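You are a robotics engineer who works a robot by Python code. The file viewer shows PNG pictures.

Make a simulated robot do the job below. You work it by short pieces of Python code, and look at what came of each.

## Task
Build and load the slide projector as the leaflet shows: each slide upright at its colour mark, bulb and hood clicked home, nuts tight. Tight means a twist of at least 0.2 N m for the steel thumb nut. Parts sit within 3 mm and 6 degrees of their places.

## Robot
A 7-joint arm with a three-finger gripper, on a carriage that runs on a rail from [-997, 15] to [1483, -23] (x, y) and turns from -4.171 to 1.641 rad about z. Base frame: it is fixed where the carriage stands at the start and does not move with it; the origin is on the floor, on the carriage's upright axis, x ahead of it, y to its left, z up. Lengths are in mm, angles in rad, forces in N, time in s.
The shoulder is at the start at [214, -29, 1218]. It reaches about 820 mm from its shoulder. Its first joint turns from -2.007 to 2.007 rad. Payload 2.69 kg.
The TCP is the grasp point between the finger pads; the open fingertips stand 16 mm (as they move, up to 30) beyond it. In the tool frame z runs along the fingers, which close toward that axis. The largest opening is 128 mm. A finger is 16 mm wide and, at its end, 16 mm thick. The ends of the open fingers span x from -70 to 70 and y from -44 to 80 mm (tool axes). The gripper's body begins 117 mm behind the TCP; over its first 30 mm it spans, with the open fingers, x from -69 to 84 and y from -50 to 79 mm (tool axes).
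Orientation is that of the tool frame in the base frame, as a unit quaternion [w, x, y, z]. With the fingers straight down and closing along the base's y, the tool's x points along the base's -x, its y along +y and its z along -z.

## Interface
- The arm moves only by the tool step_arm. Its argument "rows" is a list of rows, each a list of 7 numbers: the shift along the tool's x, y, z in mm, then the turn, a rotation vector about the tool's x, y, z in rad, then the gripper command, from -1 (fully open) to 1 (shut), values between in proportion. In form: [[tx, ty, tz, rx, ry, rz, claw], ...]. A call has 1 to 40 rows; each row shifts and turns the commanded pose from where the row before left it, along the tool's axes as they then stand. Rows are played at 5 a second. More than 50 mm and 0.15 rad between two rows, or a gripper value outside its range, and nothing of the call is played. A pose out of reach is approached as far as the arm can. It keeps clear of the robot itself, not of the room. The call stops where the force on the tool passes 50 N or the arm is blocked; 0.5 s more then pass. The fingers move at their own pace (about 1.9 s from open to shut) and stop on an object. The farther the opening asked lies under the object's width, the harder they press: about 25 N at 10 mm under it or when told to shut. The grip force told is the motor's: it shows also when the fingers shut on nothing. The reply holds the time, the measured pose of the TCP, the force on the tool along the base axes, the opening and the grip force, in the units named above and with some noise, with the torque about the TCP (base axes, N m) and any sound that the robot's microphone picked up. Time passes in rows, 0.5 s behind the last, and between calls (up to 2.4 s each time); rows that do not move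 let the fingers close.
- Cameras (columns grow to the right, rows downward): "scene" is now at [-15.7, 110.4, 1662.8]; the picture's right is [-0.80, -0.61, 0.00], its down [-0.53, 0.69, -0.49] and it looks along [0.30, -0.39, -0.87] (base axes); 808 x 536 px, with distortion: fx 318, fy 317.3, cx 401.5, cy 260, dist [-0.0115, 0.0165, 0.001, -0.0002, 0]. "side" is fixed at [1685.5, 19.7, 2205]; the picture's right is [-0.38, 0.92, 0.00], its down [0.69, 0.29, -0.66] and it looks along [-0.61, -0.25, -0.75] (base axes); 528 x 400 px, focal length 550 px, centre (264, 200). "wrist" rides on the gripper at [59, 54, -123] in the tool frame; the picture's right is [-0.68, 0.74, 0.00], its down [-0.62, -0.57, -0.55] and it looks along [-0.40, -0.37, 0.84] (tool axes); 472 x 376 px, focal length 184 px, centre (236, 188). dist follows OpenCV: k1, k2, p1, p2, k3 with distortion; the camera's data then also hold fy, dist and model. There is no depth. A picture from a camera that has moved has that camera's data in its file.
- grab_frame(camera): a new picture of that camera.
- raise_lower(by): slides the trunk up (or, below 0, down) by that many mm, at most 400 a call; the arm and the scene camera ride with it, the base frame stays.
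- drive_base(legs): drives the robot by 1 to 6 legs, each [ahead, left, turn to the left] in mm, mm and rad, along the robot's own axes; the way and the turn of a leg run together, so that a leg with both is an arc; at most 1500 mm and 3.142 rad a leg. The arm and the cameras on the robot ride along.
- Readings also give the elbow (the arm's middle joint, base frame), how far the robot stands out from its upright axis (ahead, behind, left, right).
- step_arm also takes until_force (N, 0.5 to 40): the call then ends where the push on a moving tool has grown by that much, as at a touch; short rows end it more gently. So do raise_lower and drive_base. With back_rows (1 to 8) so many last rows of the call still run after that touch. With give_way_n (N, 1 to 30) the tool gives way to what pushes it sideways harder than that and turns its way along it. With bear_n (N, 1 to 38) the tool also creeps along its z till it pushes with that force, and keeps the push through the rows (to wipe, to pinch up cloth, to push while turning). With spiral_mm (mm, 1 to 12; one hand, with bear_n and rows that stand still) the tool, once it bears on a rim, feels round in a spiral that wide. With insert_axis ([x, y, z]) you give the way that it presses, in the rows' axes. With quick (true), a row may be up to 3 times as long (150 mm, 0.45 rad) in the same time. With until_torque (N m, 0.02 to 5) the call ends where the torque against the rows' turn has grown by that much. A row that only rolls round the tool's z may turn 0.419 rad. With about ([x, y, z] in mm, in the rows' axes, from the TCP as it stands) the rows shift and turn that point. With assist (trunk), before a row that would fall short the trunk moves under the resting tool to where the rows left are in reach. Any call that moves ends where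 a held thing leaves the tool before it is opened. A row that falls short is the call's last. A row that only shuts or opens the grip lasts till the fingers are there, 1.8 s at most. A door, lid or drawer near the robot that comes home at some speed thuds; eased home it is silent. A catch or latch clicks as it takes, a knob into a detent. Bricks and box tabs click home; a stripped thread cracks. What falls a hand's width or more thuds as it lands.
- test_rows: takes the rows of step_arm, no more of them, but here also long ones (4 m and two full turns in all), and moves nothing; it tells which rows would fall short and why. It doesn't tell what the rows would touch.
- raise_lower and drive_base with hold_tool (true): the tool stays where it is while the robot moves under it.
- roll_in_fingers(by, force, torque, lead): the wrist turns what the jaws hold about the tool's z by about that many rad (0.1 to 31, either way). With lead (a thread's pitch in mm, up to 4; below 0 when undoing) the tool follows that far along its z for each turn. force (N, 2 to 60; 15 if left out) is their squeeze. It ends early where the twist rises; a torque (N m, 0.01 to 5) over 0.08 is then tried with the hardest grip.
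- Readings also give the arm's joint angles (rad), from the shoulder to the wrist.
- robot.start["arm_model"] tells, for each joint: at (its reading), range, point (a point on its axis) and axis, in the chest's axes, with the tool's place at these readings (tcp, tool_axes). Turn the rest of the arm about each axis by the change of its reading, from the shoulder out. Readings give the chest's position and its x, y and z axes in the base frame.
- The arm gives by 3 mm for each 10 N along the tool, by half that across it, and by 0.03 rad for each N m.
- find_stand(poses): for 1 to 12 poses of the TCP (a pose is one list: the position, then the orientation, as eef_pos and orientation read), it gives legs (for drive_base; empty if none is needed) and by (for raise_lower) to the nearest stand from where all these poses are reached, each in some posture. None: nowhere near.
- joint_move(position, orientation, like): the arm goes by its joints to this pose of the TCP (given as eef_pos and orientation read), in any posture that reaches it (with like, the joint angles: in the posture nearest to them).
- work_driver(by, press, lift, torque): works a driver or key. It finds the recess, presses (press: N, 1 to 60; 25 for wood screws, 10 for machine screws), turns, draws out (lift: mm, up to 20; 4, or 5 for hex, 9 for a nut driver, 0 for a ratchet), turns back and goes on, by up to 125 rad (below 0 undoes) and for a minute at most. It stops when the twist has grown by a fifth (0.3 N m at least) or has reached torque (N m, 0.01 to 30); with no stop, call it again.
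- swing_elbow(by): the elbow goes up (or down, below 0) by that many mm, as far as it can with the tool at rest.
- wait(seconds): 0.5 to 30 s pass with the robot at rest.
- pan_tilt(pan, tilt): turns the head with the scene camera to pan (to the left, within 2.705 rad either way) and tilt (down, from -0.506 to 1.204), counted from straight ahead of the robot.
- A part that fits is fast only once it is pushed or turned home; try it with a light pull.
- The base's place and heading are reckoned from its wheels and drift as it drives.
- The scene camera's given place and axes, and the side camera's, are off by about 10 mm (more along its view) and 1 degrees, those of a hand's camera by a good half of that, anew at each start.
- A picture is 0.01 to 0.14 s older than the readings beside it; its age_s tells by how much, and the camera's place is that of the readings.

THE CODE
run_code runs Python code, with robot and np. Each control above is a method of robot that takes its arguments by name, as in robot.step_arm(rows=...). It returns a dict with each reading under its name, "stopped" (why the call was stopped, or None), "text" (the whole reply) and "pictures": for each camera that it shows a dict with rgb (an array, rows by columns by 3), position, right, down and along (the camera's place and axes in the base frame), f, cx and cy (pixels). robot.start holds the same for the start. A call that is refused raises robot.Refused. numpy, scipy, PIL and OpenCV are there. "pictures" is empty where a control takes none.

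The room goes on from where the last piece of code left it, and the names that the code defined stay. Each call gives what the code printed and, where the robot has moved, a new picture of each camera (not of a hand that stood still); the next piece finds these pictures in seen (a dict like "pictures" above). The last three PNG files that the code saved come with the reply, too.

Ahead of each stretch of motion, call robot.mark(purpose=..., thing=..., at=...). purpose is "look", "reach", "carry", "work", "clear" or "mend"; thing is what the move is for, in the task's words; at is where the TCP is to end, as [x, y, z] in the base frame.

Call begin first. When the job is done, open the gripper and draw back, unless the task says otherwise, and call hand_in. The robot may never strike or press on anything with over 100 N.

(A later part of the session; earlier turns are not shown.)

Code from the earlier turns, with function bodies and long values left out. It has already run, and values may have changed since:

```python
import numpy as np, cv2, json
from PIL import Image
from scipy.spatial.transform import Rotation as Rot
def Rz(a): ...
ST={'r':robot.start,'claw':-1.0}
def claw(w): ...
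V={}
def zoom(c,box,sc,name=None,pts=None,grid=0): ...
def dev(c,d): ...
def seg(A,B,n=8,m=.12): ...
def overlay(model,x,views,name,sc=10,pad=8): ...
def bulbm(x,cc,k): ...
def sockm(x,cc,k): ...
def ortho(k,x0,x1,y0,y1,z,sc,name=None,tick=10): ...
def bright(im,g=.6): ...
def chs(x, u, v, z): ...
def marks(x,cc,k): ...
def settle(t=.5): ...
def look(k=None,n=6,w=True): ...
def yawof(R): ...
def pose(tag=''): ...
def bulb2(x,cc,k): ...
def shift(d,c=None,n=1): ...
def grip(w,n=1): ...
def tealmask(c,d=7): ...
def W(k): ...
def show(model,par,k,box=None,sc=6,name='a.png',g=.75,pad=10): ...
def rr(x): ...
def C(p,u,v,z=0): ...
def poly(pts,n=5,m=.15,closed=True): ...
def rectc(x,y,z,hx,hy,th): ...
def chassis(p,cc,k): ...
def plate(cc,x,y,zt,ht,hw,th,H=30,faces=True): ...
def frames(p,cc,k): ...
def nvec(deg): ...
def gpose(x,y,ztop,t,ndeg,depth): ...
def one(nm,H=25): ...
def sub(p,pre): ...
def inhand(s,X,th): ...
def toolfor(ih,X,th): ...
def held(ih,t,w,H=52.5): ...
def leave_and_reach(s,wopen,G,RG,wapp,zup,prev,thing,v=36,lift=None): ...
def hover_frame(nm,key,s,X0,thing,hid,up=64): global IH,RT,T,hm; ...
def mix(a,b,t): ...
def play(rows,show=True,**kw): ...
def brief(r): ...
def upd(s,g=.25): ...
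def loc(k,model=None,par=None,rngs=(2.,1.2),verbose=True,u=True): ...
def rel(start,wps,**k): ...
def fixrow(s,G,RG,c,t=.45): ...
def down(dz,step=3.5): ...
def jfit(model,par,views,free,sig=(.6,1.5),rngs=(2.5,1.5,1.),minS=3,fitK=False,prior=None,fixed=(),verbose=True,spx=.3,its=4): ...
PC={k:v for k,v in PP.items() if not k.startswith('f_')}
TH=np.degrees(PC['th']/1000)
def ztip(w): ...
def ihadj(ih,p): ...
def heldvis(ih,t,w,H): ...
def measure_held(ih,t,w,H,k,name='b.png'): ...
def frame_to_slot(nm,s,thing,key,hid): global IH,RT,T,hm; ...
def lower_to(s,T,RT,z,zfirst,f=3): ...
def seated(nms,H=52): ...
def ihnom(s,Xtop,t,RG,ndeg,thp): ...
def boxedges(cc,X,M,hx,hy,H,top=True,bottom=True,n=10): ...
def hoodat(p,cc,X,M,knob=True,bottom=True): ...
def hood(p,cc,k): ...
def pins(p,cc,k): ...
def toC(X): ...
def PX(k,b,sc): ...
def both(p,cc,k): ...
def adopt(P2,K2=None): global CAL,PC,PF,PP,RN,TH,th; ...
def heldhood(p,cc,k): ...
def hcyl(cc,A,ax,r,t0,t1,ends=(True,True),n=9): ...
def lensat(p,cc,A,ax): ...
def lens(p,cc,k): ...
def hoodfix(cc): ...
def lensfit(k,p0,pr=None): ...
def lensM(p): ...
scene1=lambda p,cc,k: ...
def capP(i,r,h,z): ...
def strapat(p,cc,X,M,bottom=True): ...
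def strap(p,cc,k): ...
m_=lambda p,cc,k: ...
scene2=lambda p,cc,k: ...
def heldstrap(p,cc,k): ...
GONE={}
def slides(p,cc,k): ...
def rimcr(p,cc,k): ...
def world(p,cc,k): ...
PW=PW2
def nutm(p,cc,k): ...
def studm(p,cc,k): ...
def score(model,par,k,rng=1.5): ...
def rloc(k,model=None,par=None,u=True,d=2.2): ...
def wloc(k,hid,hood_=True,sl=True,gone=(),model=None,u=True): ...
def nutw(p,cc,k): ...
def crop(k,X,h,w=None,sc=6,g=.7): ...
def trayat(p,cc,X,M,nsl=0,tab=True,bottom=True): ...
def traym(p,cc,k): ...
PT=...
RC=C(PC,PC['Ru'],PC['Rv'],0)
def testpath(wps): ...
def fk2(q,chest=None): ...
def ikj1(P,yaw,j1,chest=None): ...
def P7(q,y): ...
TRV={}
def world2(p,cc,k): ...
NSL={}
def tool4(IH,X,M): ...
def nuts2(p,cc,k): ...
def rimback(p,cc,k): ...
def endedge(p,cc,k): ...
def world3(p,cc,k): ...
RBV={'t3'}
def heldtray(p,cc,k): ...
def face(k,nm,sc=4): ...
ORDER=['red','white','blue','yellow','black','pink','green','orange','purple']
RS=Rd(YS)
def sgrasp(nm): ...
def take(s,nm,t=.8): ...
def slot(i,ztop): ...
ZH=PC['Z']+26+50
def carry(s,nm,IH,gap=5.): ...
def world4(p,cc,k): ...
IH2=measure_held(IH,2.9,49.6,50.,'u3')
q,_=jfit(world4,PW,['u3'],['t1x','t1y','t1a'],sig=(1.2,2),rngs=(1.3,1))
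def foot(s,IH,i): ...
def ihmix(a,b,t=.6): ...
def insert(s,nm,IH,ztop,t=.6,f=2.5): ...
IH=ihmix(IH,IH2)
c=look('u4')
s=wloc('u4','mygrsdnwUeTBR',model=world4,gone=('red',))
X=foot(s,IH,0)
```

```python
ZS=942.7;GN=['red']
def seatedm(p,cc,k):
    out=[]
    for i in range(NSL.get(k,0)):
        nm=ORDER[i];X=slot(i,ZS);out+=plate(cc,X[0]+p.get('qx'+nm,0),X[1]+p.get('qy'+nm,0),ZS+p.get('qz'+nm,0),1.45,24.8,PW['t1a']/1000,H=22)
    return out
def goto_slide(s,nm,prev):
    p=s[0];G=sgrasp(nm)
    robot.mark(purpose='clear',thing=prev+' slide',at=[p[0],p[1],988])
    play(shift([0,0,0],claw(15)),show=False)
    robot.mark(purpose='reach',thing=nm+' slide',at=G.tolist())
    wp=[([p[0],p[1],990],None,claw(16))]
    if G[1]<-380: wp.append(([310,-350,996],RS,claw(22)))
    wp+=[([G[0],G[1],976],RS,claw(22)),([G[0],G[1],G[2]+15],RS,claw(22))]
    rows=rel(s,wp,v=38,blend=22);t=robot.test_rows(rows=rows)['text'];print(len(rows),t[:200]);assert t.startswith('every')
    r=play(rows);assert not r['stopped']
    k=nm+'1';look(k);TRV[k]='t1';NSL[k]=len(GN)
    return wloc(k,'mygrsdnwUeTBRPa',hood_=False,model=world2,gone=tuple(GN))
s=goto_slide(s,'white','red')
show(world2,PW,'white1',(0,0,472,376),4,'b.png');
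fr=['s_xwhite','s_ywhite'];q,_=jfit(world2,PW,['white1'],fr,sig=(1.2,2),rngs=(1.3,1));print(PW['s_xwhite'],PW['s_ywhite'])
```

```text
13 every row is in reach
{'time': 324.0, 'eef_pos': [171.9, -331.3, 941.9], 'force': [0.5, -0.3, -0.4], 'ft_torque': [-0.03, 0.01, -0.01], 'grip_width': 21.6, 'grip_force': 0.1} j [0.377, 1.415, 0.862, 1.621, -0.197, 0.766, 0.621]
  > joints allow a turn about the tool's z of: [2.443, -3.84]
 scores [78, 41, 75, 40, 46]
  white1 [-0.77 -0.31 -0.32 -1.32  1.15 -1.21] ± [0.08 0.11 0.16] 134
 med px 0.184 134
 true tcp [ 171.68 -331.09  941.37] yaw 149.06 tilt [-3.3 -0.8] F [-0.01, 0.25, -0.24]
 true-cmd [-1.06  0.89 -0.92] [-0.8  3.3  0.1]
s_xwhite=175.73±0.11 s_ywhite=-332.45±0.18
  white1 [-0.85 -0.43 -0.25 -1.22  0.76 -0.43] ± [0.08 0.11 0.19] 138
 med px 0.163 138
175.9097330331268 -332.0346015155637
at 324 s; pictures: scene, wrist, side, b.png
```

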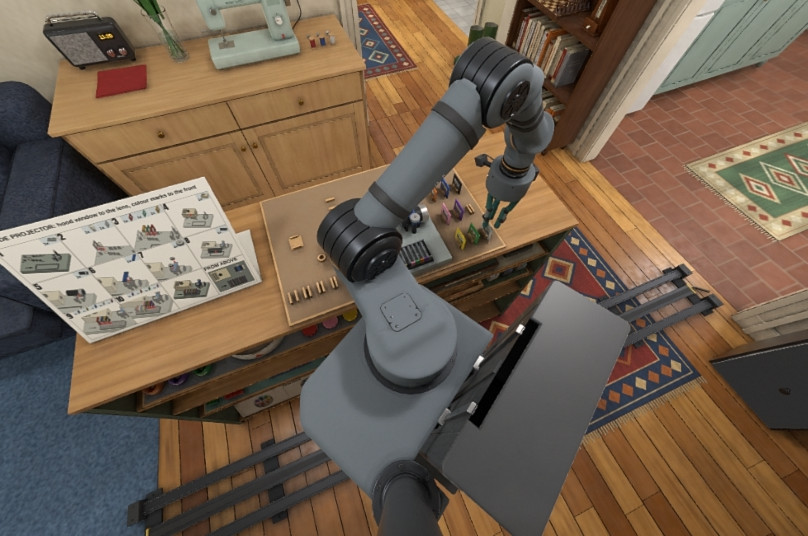

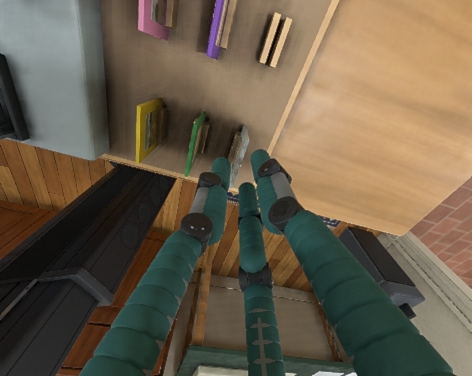

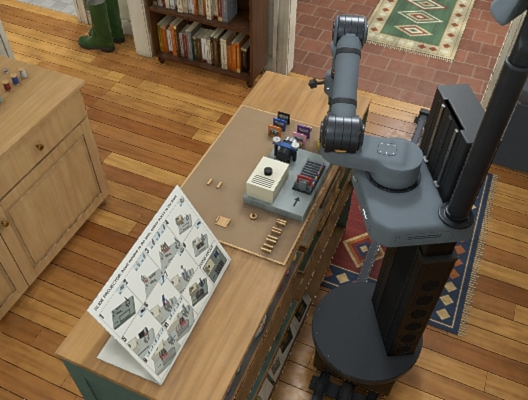

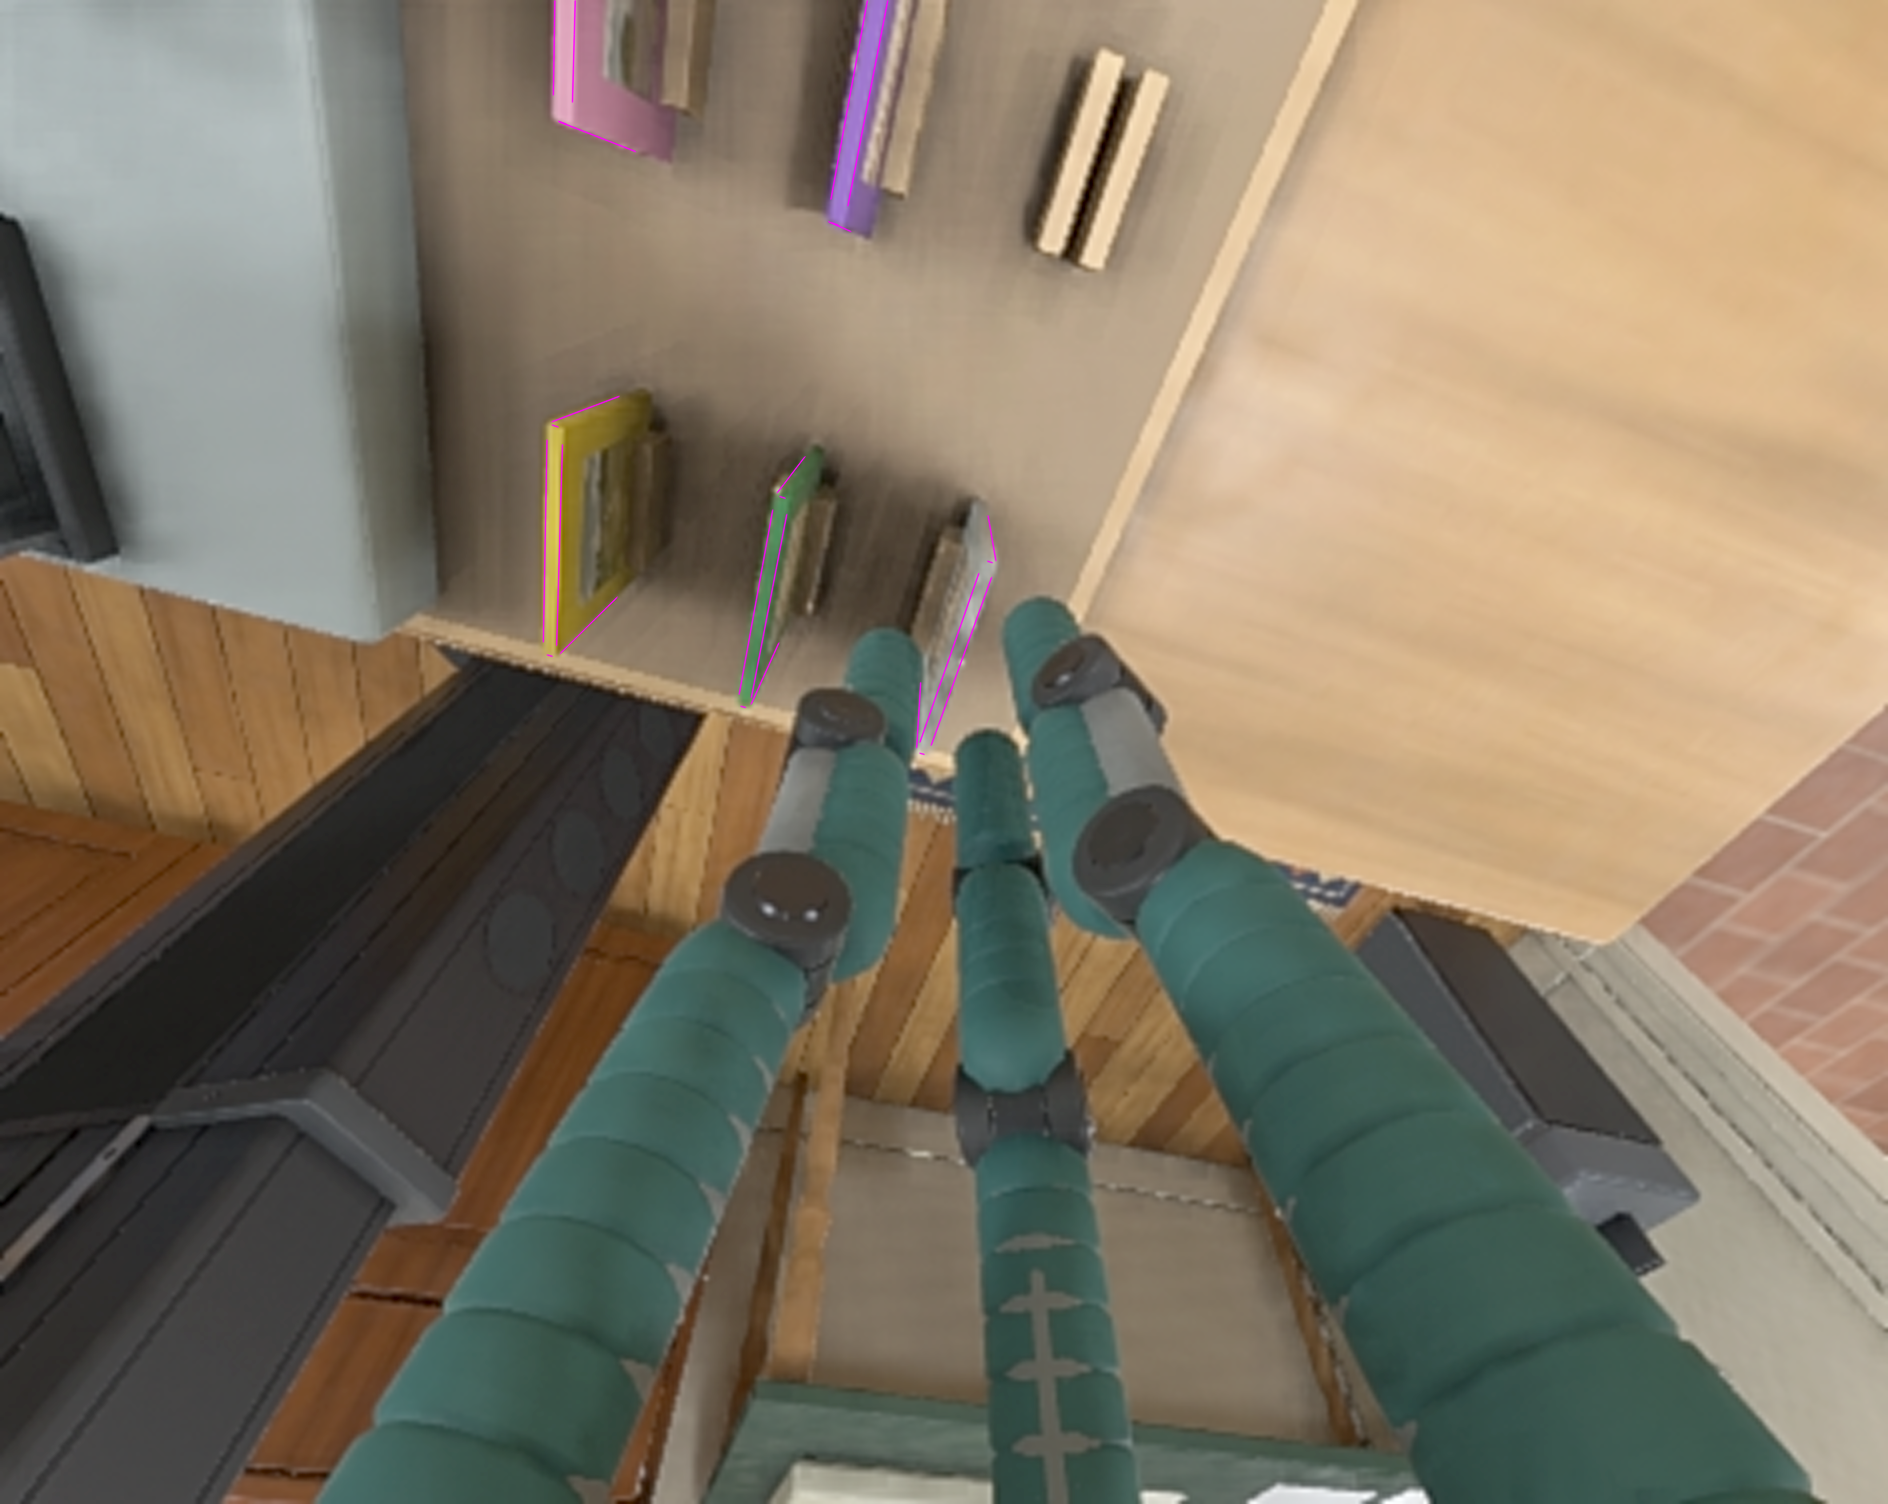

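```python
PW['s_xwhite'],PW['s_ywhite']=175.8,-332.2
GRID=dict(red=(-1,0),purple=(0,0),pink=(1,0),black=(-1,-1),blue=(0,-1),orange=(1,-1),white=(-1,1),green=(0,1),yellow=(1,1))
PW.update(g_x=217.18,g_y=-427.75,g_i=2.,g_o=6.,g_l=15.,g_z=870.5)
def stands(p,cc,k):
    out=[];M=Rz(PC['th']/1000)
    for nm in GONE.get(k,()):
        if nm==HELD.get(k): continue
        i,j=GRID[nm]
        for sg in(1,-1):
            X=np.array([p['g_x'],p['g_y'],0])+M@[43*i+sg*(p['g_i']+p['g_o'])/2,94.9*j,0]
            q=rectc(X[0],X[1],p['g_z'],(p['g_o']-p['g_i'])/2,p['g_l'],PC['th']/1000)
            out+=[seg(q[0],q[1],3,.3),seg(q[1],q[2],9,.08),seg(q[2],q[3],3,.3),seg(q[3],q[0],9,.08)]
    return out
HELD={}
def world5(p,cc,k): return world2(p,cc,k)+stands(p,cc,k)
q,_=jfit(stands,PW,['white1'],['g_i','g_o','g_l','g_z','g_x','g_y'],fixed=['white1'],rngs=(2.5,1.5,1),prior=dict(g_x=(217.18,.1),g_y=(-427.75,.1)))
for n_ in ['g_i','g_o','g_l','g_z','g_x','g_y']:PW[n_]=q[n_]
show(stands,PW,'white1',None,10,'a.png')
s=wloc('white1','mygrsdnwUeTBRPa',hood_=False,model=world5,gone=tuple(GN),u=False)
def take2(s,nm):
    r=take(s,nm);assert not r['stopped'] and 6<r['grip_width']<11
    k=nm+'2';look(k,w=False);TRV[k]='t1';NSL[k]=len(GN);HELD[k]=nm
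    s=wloc(k,'mygrsdnwUeTBRPa',hood_=False,model=world5,gone=tuple(GN)+(nm,))
    IH=ihnom(s,[PW['s_x'+nm],PW['s_y'+nm],PW['s_sz']],3.,RS,TH,PC['th']/1000);print('IH',IH[0])
    return s,IH
def world6(p,cc,k): return world4(p,cc,k)+seatedm(p,cc,k)
def hover(s,nm,IH):
    r=carry(s,nm,IH);assert not r['stopped'] and 6<r['grip_width']<11
    k=nm+'3';c=look(k);TRV[k]='t1';NSL[k]=len(GN);RBV.add(k);i=ORDER.index(nm)
    s=wloc(k,'mygrsdnwUeTBR',model=world4,gone=tuple(GN)+(nm,))
    q,_=jfit(world4,PW,[k],['t1x','t1y','t1a'],sig=(1.2,2),rngs=(1.3,1),prior=dict(t1a=(PW['t1a'],1.)))
    for n_ in ['t1x','t1y','t1a']:PW[n_]=q[n_]
    c=W(k);s=(c['tp'],c['tR'])
    IH2=measure_held(IH,2.9,49.6,50.,k,name=None);foot(s,IH,i);foot(s,IH2,i);IH=ihmix(IH,IH2)
    pv=GN[-1];q,_=jfit(seatedm,{'qx'+pv:0.,'qz'+pv:0.},[k],['qx'+pv,'qz'+pv],fixed=[k],rngs=(1.5,1))
    a=show(lambda p,cc,k:seatedm(p,cc,k)+held(IH,2.9,49.6,50.)(p,cc,k),PW,k,(180,105,300,200),8,None);Image.fromarray(np.hstack([a,bright(zoom(V[k],(180,105,300,200),8),.75)])).save('b.png')
    return s,IH
s,IH=take2(s,'white')
s,IH=hover(s,'white',IH)
```

```text
g_i=2.09±0.06 g_o=7.00±0.06 g_l=15.66±0.08 g_z=874.06±0.59 g_x=217.21±0.08 g_y=-427.78±0.08
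 med px 0.094 48
 scores [123, 42, 123, 79, 81]
  white1 [-0.82 -0.37 -0.26 -1.68  0.99 -0.74] ± [0.07 0.09 0.12] 184
 med px 0.138 184
 true tcp [ 171.63 -331.15  941.43] yaw 149.08 tilt [-3.1 -1.1] F [-0.01, 0.25, -0.24]
{'time': 326.4, 'eef_pos': [173.9, -333.4, 926.5], 'force': [-0.2, -0.3, 0.7], 'ft_torque': [0.02, -0.01, 0.02], 'grip_width': 7.8, 'grip_force': 25.0} j [0.37, 1.417, 0.93, 1.6, -0.185, 0.717, 0.646]
  > mean force: [-0.05, 0.36, 0.39]
  > joints allow a turn about the tool's z of: [2.443, -3.84]
 scores [122, 40, 122, 101, 86]
  white2 [-1.14  0.41  0.37 -1.06  1.07 -0.13] ± [0.06 0.08 0.12] 164
 med px 0.114 164
 true tcp [ 172.51 -333.03  926.58] yaw 148.80 tilt [4.8 2. ] F [-0.05, 0.36, 0.39]
 true-cmd [-0.82 -0.41 -1.22] [ 1.3 -3.  -3.8]
IH [ 2.31 -2.33 18.11]
14 every row is in reach
{'time': 329.7, 'eef_pos': [474.8, -331.4, 988.9], 'force': [-0.2, 0.6, -0.3], 'ft_torque': [0.01, 0.01, 0.02], 'grip_width': 8.5, 'grip_force': 24.7} j [-0.4, 1.756, 0.443, 2.365, -0.091, 0.393, 1.157]
  > joints allow a turn about the tool's z of: [1.745, -4.189]
 scores [263, 127, 264, 263, 136]
  white3 [-0.73  0.96  0.66 -1.49 -0.17  0.42] ± [0.05 0.06 0.07] 416
 med px 0.179 416
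 true tcp [ 473.8  -331.11  989.11] yaw 148.87 tilt [6.3 2.3] F [-0.03, 0.36, -0.16]
 true-cmd [ 1.88 -0.7   1.16] [ 0.2 -6.3 -1.6]
t1x=437.59±0.07 t1y=-328.91±0.06 t1a=-17.94±0.74
  white3 [-0.69  0.97  0.61 -1.62  0.08  0.43] ± [0.07 0.06 0.08] 415
 med px 0.174 415
dn=-0.11±0.14 dl=-0.12±0.20 dz=0.03±0.54 rn=2.56±3.47 rl=1.84±3.00 rz=-0.26±4.32
 med px 0.142 33
 top [ 1.99 -0.64  6.12] foot [ 2.29 -0.63  6.12] rot [ 0.2 -6.  -1.8]
 top [ 1.87 -0.76  6.15] foot [ 2.08 -0.62  6.15] rot [ 2.7 -4.2 -2. ]
qxred=0.44±0.09 qzred=0.92±0.48
 med px 0.231 22
at 330 s; pictures: scene, wrist, side, a.png, b.png
```

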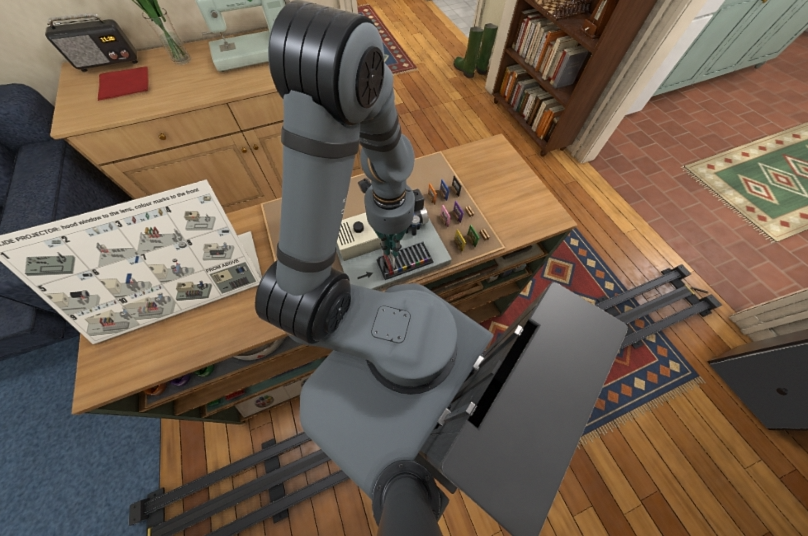

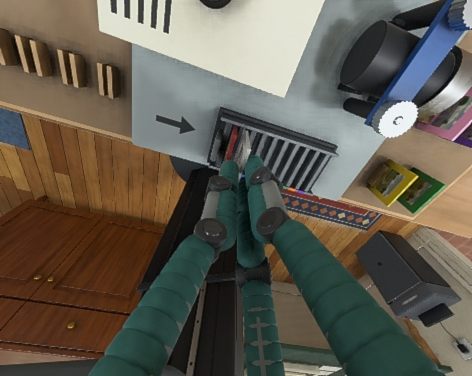

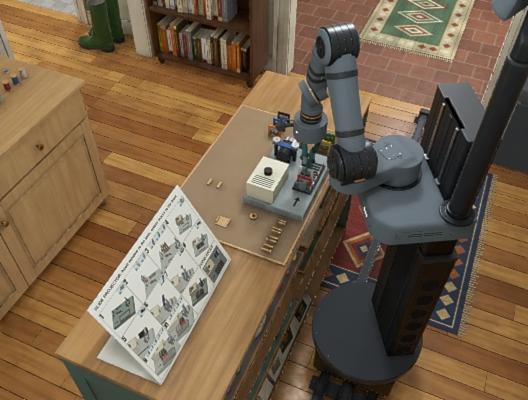

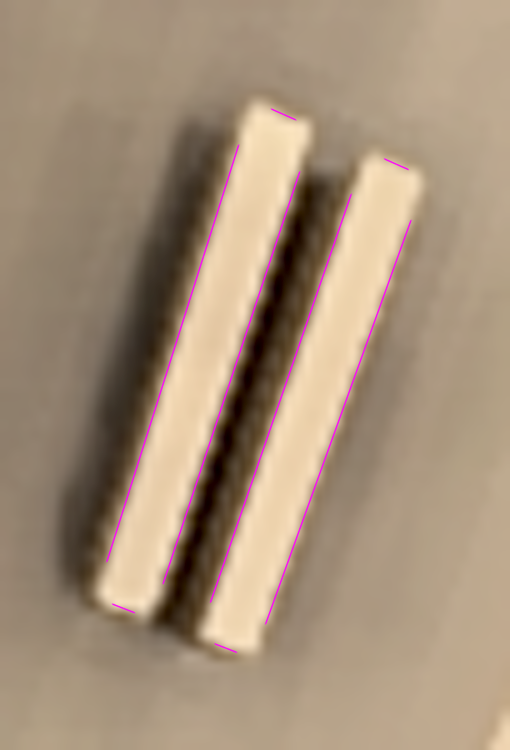

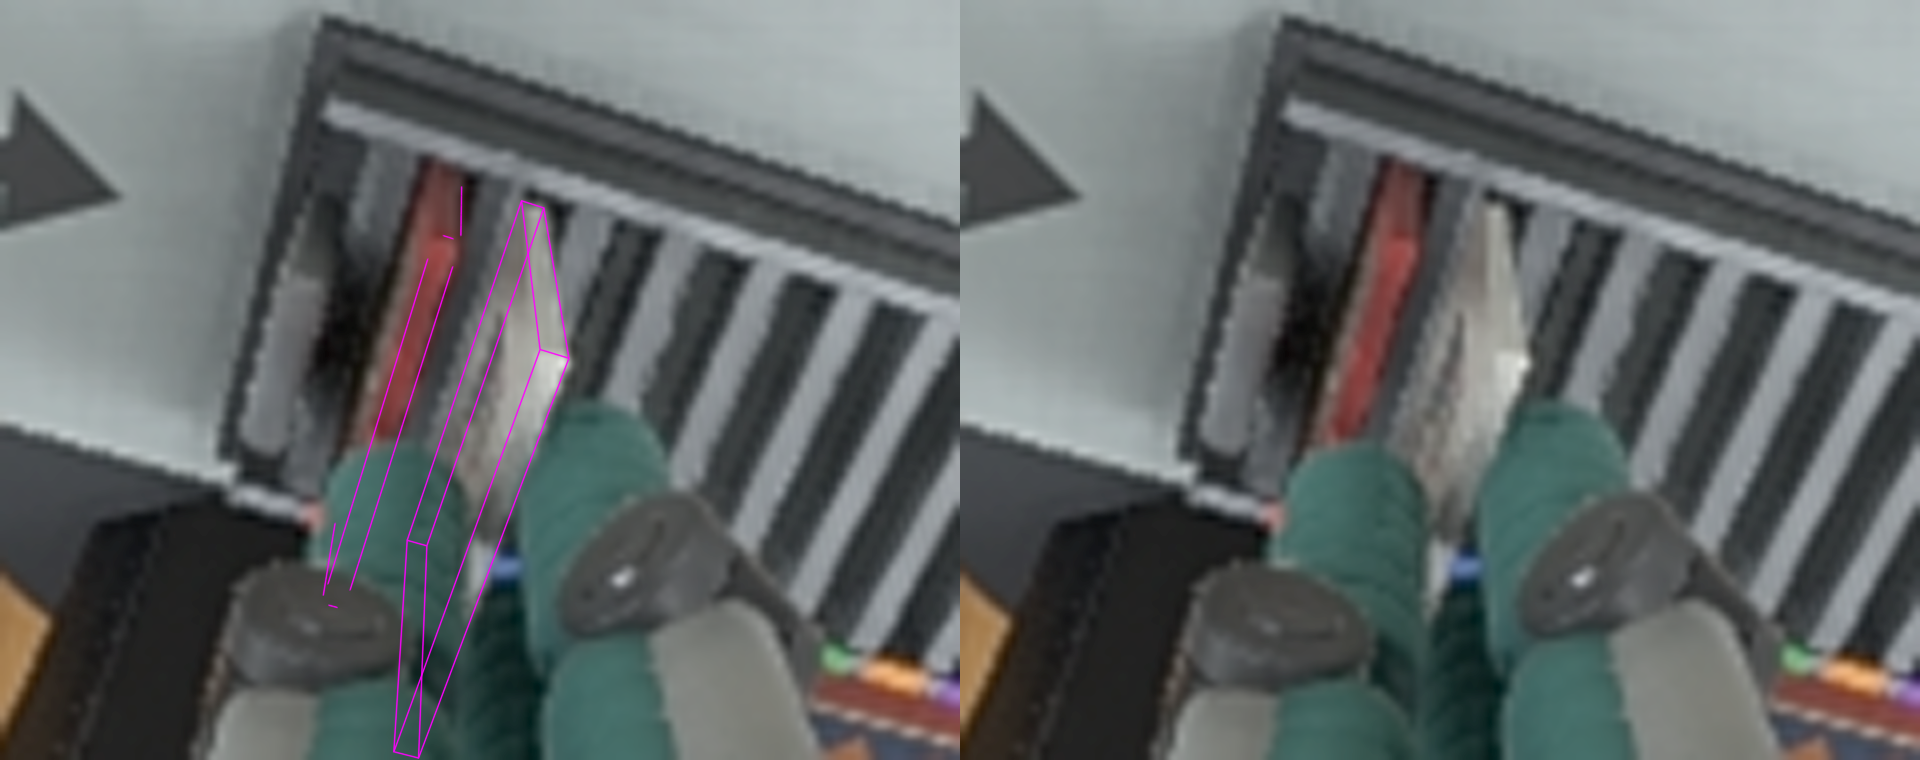

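```python
def put(s,nm,IH,t=.68):
    i=ORDER.index(nm);r=insert(s,nm,IH,972.4-IH[0][2],t)
    k=nm+'4';c=look(k,w=False);TRV[k]='t1';NSL[k]=len(GN);RBV.add(k)
    s=wloc(k,'mygrsdnwUeTBR',model=world4,gone=tuple(GN)+(nm,))
    X=foot(s,IH,i);print('top z',X[2],'stopped',r['stopped'])
    Image.fromarray(bright(zoom(c,(180,105,300,200),8),.75)).save('a.png')
    return s,(X[2]<957 and not r['stopped'])
s,ok=put(s,'white',IH,.72);print(ok)
```

```text
{'time': 331.9, 'eef_pos': [471.9, -330.3, 972.1], 'force': [0.3, 0.2, 0.5], 'ft_torque': [0.02, -0.05, 0.02], 'grip_width': 7.7, 'grip_force': 25.1} j [-0.41, 1.765, 0.506, 2.367, -0.096, 0.316, 1.201]
  > joints allow a turn about the tool's z of: [1.745, -4.189]
 scores [256, 117, 255, 256, 129]
  white4 [-0.87  1.37 -0.47  0.14  1.22  1.17] ± [0.04 0.05 0.07] 380
 med px 0.141 380
 true tcp [ 471.53 -329.87  972.36] yaw 148.92 tilt [-1.1  5.8] F None
 true-cmd [0.61 0.11 0.55] [ 5.2 -1.  -2. ]
 top [ -0.55   0.54 -10.58] foot [ -0.66   0.8  -10.58] rot [ 5.2  2.3 -1.1]
top z 954.2706249721226 stopped None
True
at 332 s; pictures: scene, wrist, side, a.png
```

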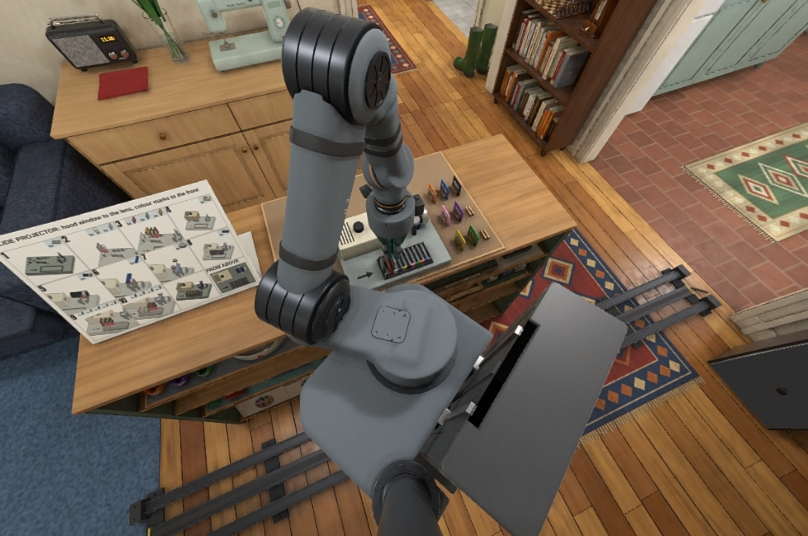

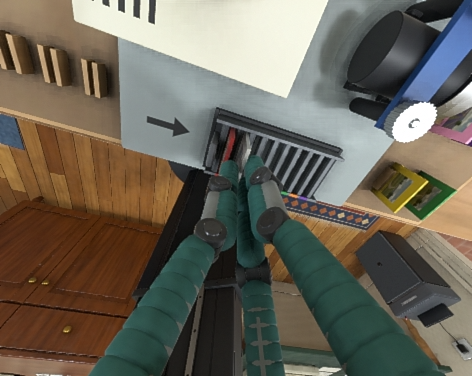

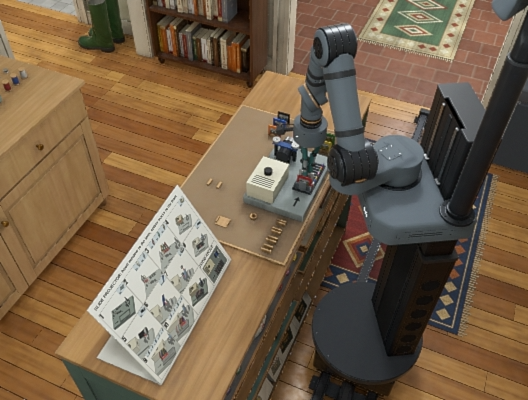

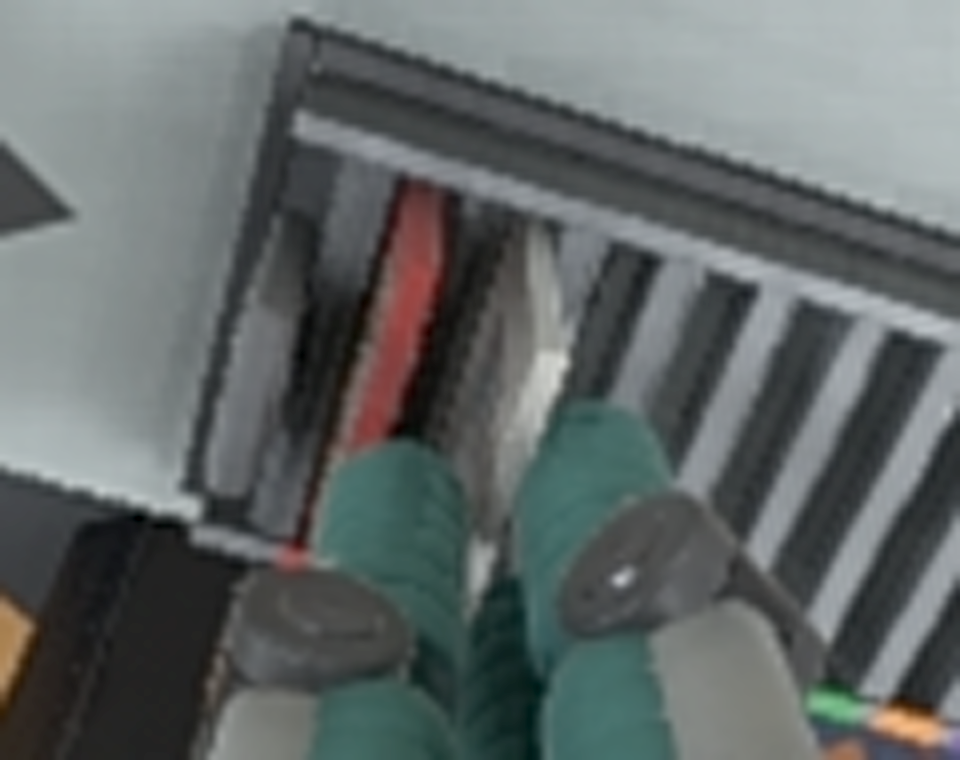

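```python
def release(s,nm):
    p=s[0];robot.mark(purpose='clear',thing=nm+' slide',at=[p[0],p[1],988])
    r=play(grip(15),show=False);GN.append(nm)
    k=nm+'5';c=look(k,w=False);TRV[k]='t1';NSL[k]=len(GN);RBV.add(k)
    s=wloc(k,'mygrsdnwUeTBR',model=world4,gone=tuple(GN),u=False)
    q,_=jfit(seatedm,{'qx'+nm:0.,'qz'+nm:0.},[k],['qx'+nm,'qz'+nm],fixed=[k],rngs=(1.5,1))
    a=show(seatedm,PW,k,(180,105,300,200),8,None);Image.fromarray(np.hstack([a,bright(zoom(V[k],(180,105,300,200),8),.75)])).save('a.png')
    return s,q['qz'+nm]
def goto_slide(s,nm,prev):
    p=s[0];G=sgrasp(nm)
    robot.mark(purpose='reach',thing=nm+' slide',at=G.tolist())
    wp=[([p[0],p[1],992],None,claw(16))]
    if G[1]<-380: wp.append(([310,-350,996],RS,claw(22)))
    wp+=[([G[0],G[1],976],RS,claw(22)),([G[0],G[1],G[2]+15],RS,claw(22))]
    rows=rel(s,wp,v=38,blend=22);t=robot.test_rows(rows=rows)['text'];print(len(rows),t[:200]);assert t.startswith('every')
    r=play(rows);assert not r['stopped']
    k=nm+'1';look(k);TRV[k]='t1';NSL[k]=len(GN)
    s=wloc(k,'mygrsdnwUeTBRPa',hood_=False,model=world5,gone=tuple(GN))
    show(world5,PW,k,(0,0,472,300),3,'c.png');return s
s,dz=release(s,'white')
```

```text
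scores [247, 108, 244, 245, 119]
  white5 [-0.87  1.45 -0.57 -0.61  0.88  1.22] ± [0.04 0.05 0.07] 367
 med px 0.154 367
 true tcp [ 471.2  -329.89  972.34] yaw 148.86 tilt [0.  4.9] F [0.37, 0.08, -0.21]
qxwhite=-0.93±0.09 qzwhite=-3.28±0.46
 med px 0.158 42
at 332 s; pictures: scene, wrist, side, a.png
```

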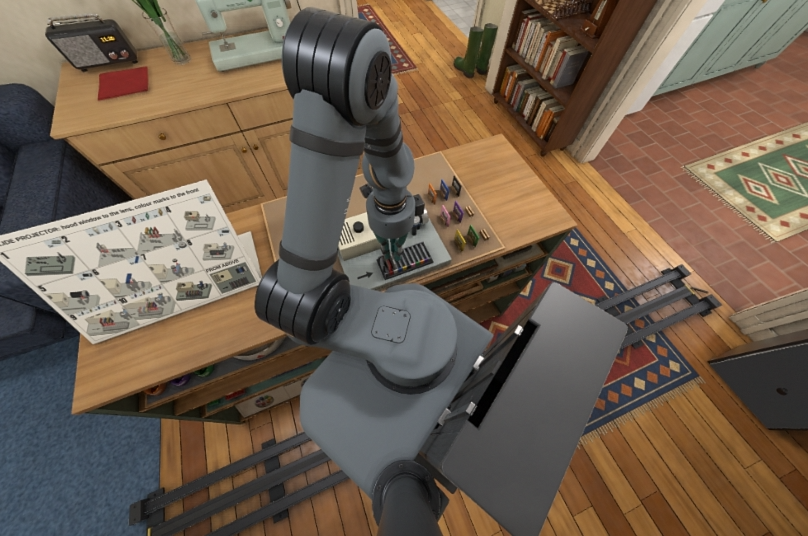

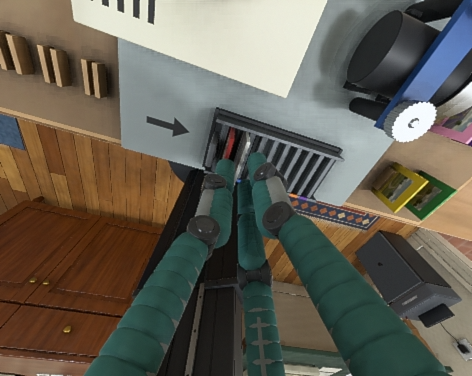

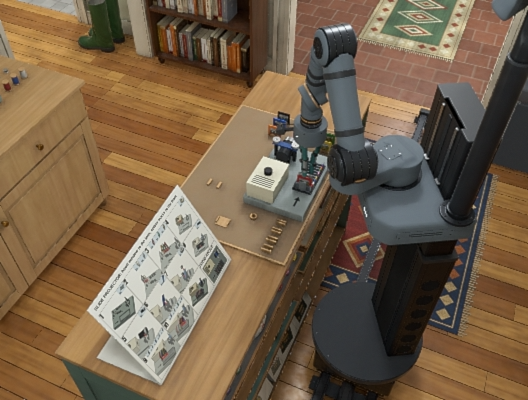

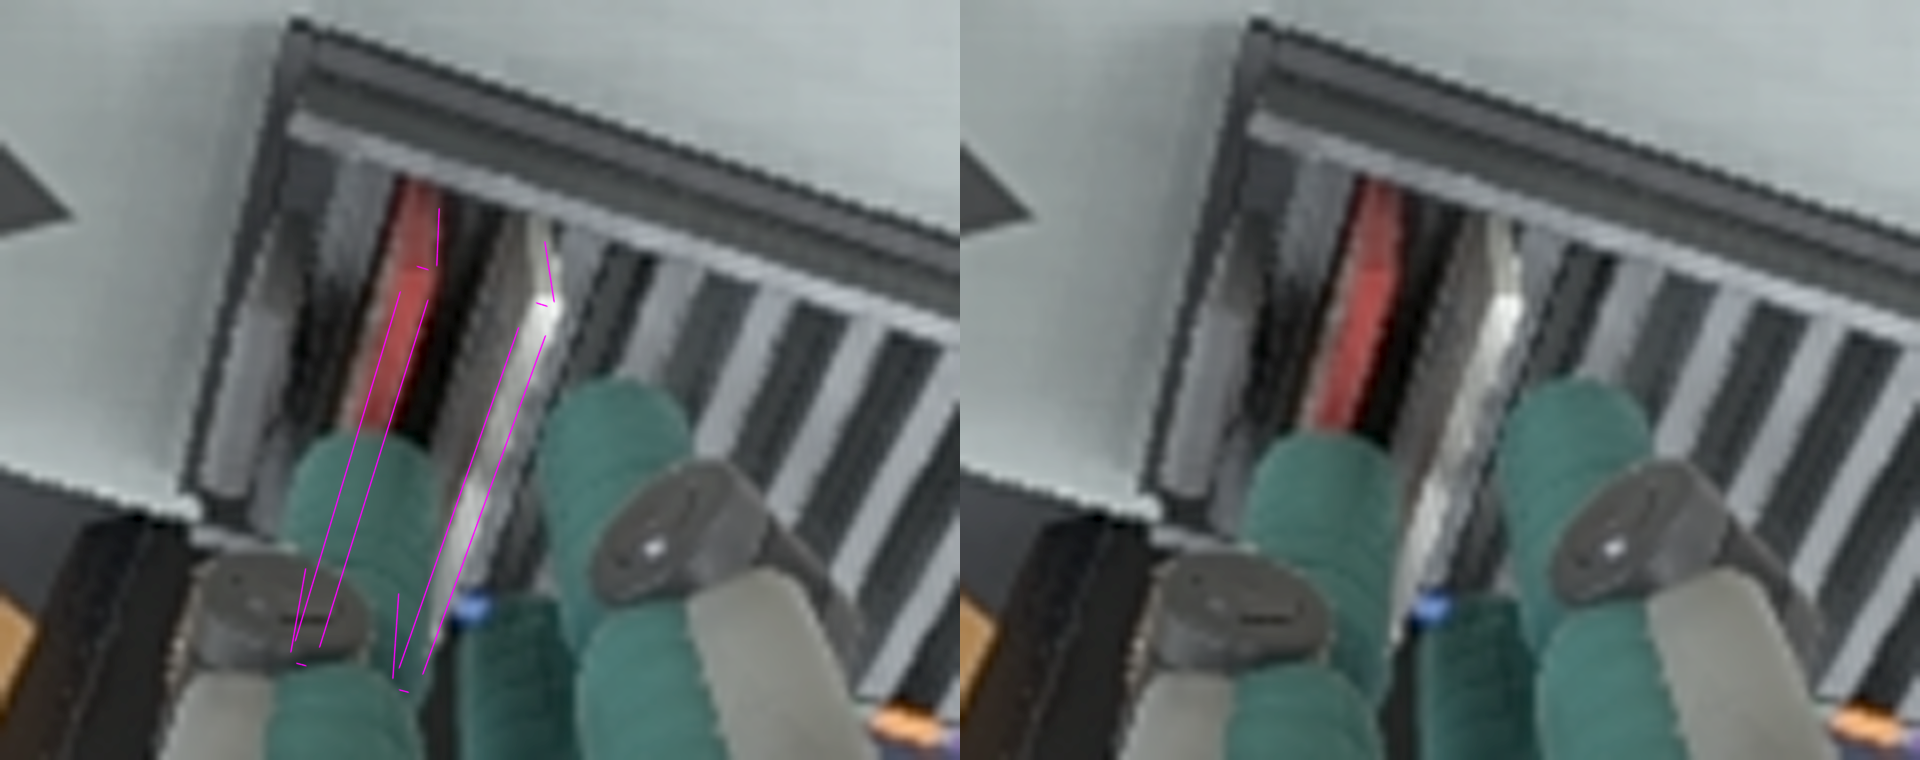

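```python
s=goto_slide(s,'blue','white')
G=sgrasp('blue');assert np.linalg.norm((s[0]-G)[:2])<3
s,IH=take2(s,'blue')
s,IH=hover(s,'blue',IH)
```

```text
14 every row is in reach
{'time': 335.7, 'eef_pos': [212.9, -524.3, 941.8], 'force': [0.2, -0.3, 0.0], 'ft_torque': [-0.01, -0.04, -0.01], 'grip_width': 21.7, 'grip_force': 0.1} j [0.396, 0.963, 1.051, 1.223, -0.269, 1.014, 0.99]
  > joints allow a turn about the tool's z of: [2.094, -4.189]
 scores [150, 93, 158, 149, 149]
  blue1 [-0.82  0.44  0.47  0.61  4.89  0.09] ± [0.05 0.08 0.15] 294
 med px 0.219 294
 true tcp [ 212.02 -523.95  941.6 ] yaw 148.82 tilt [-5.6  0.9] F [-0.1, -0.21, -0.21]
 true-cmd [-0.43 -1.19 -0.69] [ 0.9  5.6 -3.9]
{'time': 338.3, 'eef_pos': [213.7, -522.7, 928.8], 'force': [-0.6, 0.2, 0.4], 'ft_torque': [-0.01, 0.0, 0.02], 'grip_width': 7.9, 'grip_force': 25.1} j [0.401, 0.962, 1.058, 1.234, -0.26, 0.997, 0.979]
  > mean force: [-0.23, 0.13, -0.01]
  > joints allow a turn about the tool's z of: [2.094, -4.189]
 scores [117, 70, 150, 66, 74]
  blue2 [-1.45 -0.67  0.85  2.46  4.39  0.65] ± [0.04 0.08 0.11] 257
 med px 0.16 257
 true tcp [ 212.19 -522.36  927.6 ] yaw 149.40 tilt [0.9 2.1] F [-0.23, 0.13, -0.01]
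 true-cmd [-0.56 -0.3  -0.1 ] [2.6 2.5 3.8]
IH [ 2.98 -1.18 19.12]
15 every row is in reach
{'time': 341.8, 'eef_pos': [460.5, -329.2, 990.2], 'force': [-0.3, 0.9, 0.0], 'ft_torque': [0.0, -0.01, -0.03], 'grip_width': 7.4, 'grip_force': 25.5} j [-0.305, 1.716, 0.429, 2.396, -0.073, 0.367, 1.1]
  > joints allow a turn about the tool's z of: [1.92, -4.189]
 scores [266, 127, 266, 134, 260]
  blue3 [-0.95 -0.24 -0.46 -1.81  1.28  0.4 ] ± [0.05 0.06 0.07] 396
 med px 0.142 396
 true tcp [ 459.44 -328.64  989.6 ] yaw 148.89 tilt [ 3.1 -2.3] F [0.31, 0.0, 0.15]
 true-cmd [-0.    0.25  0.63] [-4.4 -3.  -1.5]
t1x=437.48±0.07 t1y=-328.89±0.05 t1a=-17.67±0.72
  blue3 [-1.04 -0.23 -0.41 -1.84  0.85  0.43] ± [0.07 0.06 0.07] 395
 med px 0.15 395
dn=-0.03±0.15 dl=0.53±0.20 dz=0.18±0.54 rn=3.30±3.49 rl=2.39±3.10 rz=0.86±4.32
 med px 0.134 32
 top [0.08 0.14 5.7 ] foot [ 0.26 -0.08  5.7 ] rot [-4.3 -3.5 -1.8]
 top [0.05 0.67 5.87] foot [0.11 0.62 5.87] rot [-1.  -1.1 -0.9]
qxwhite=-0.66±0.08 qzwhite=-3.18±0.57
 med px 0.196 58
at 342 s; pictures: scene, wrist, side, c.png, b.png
```

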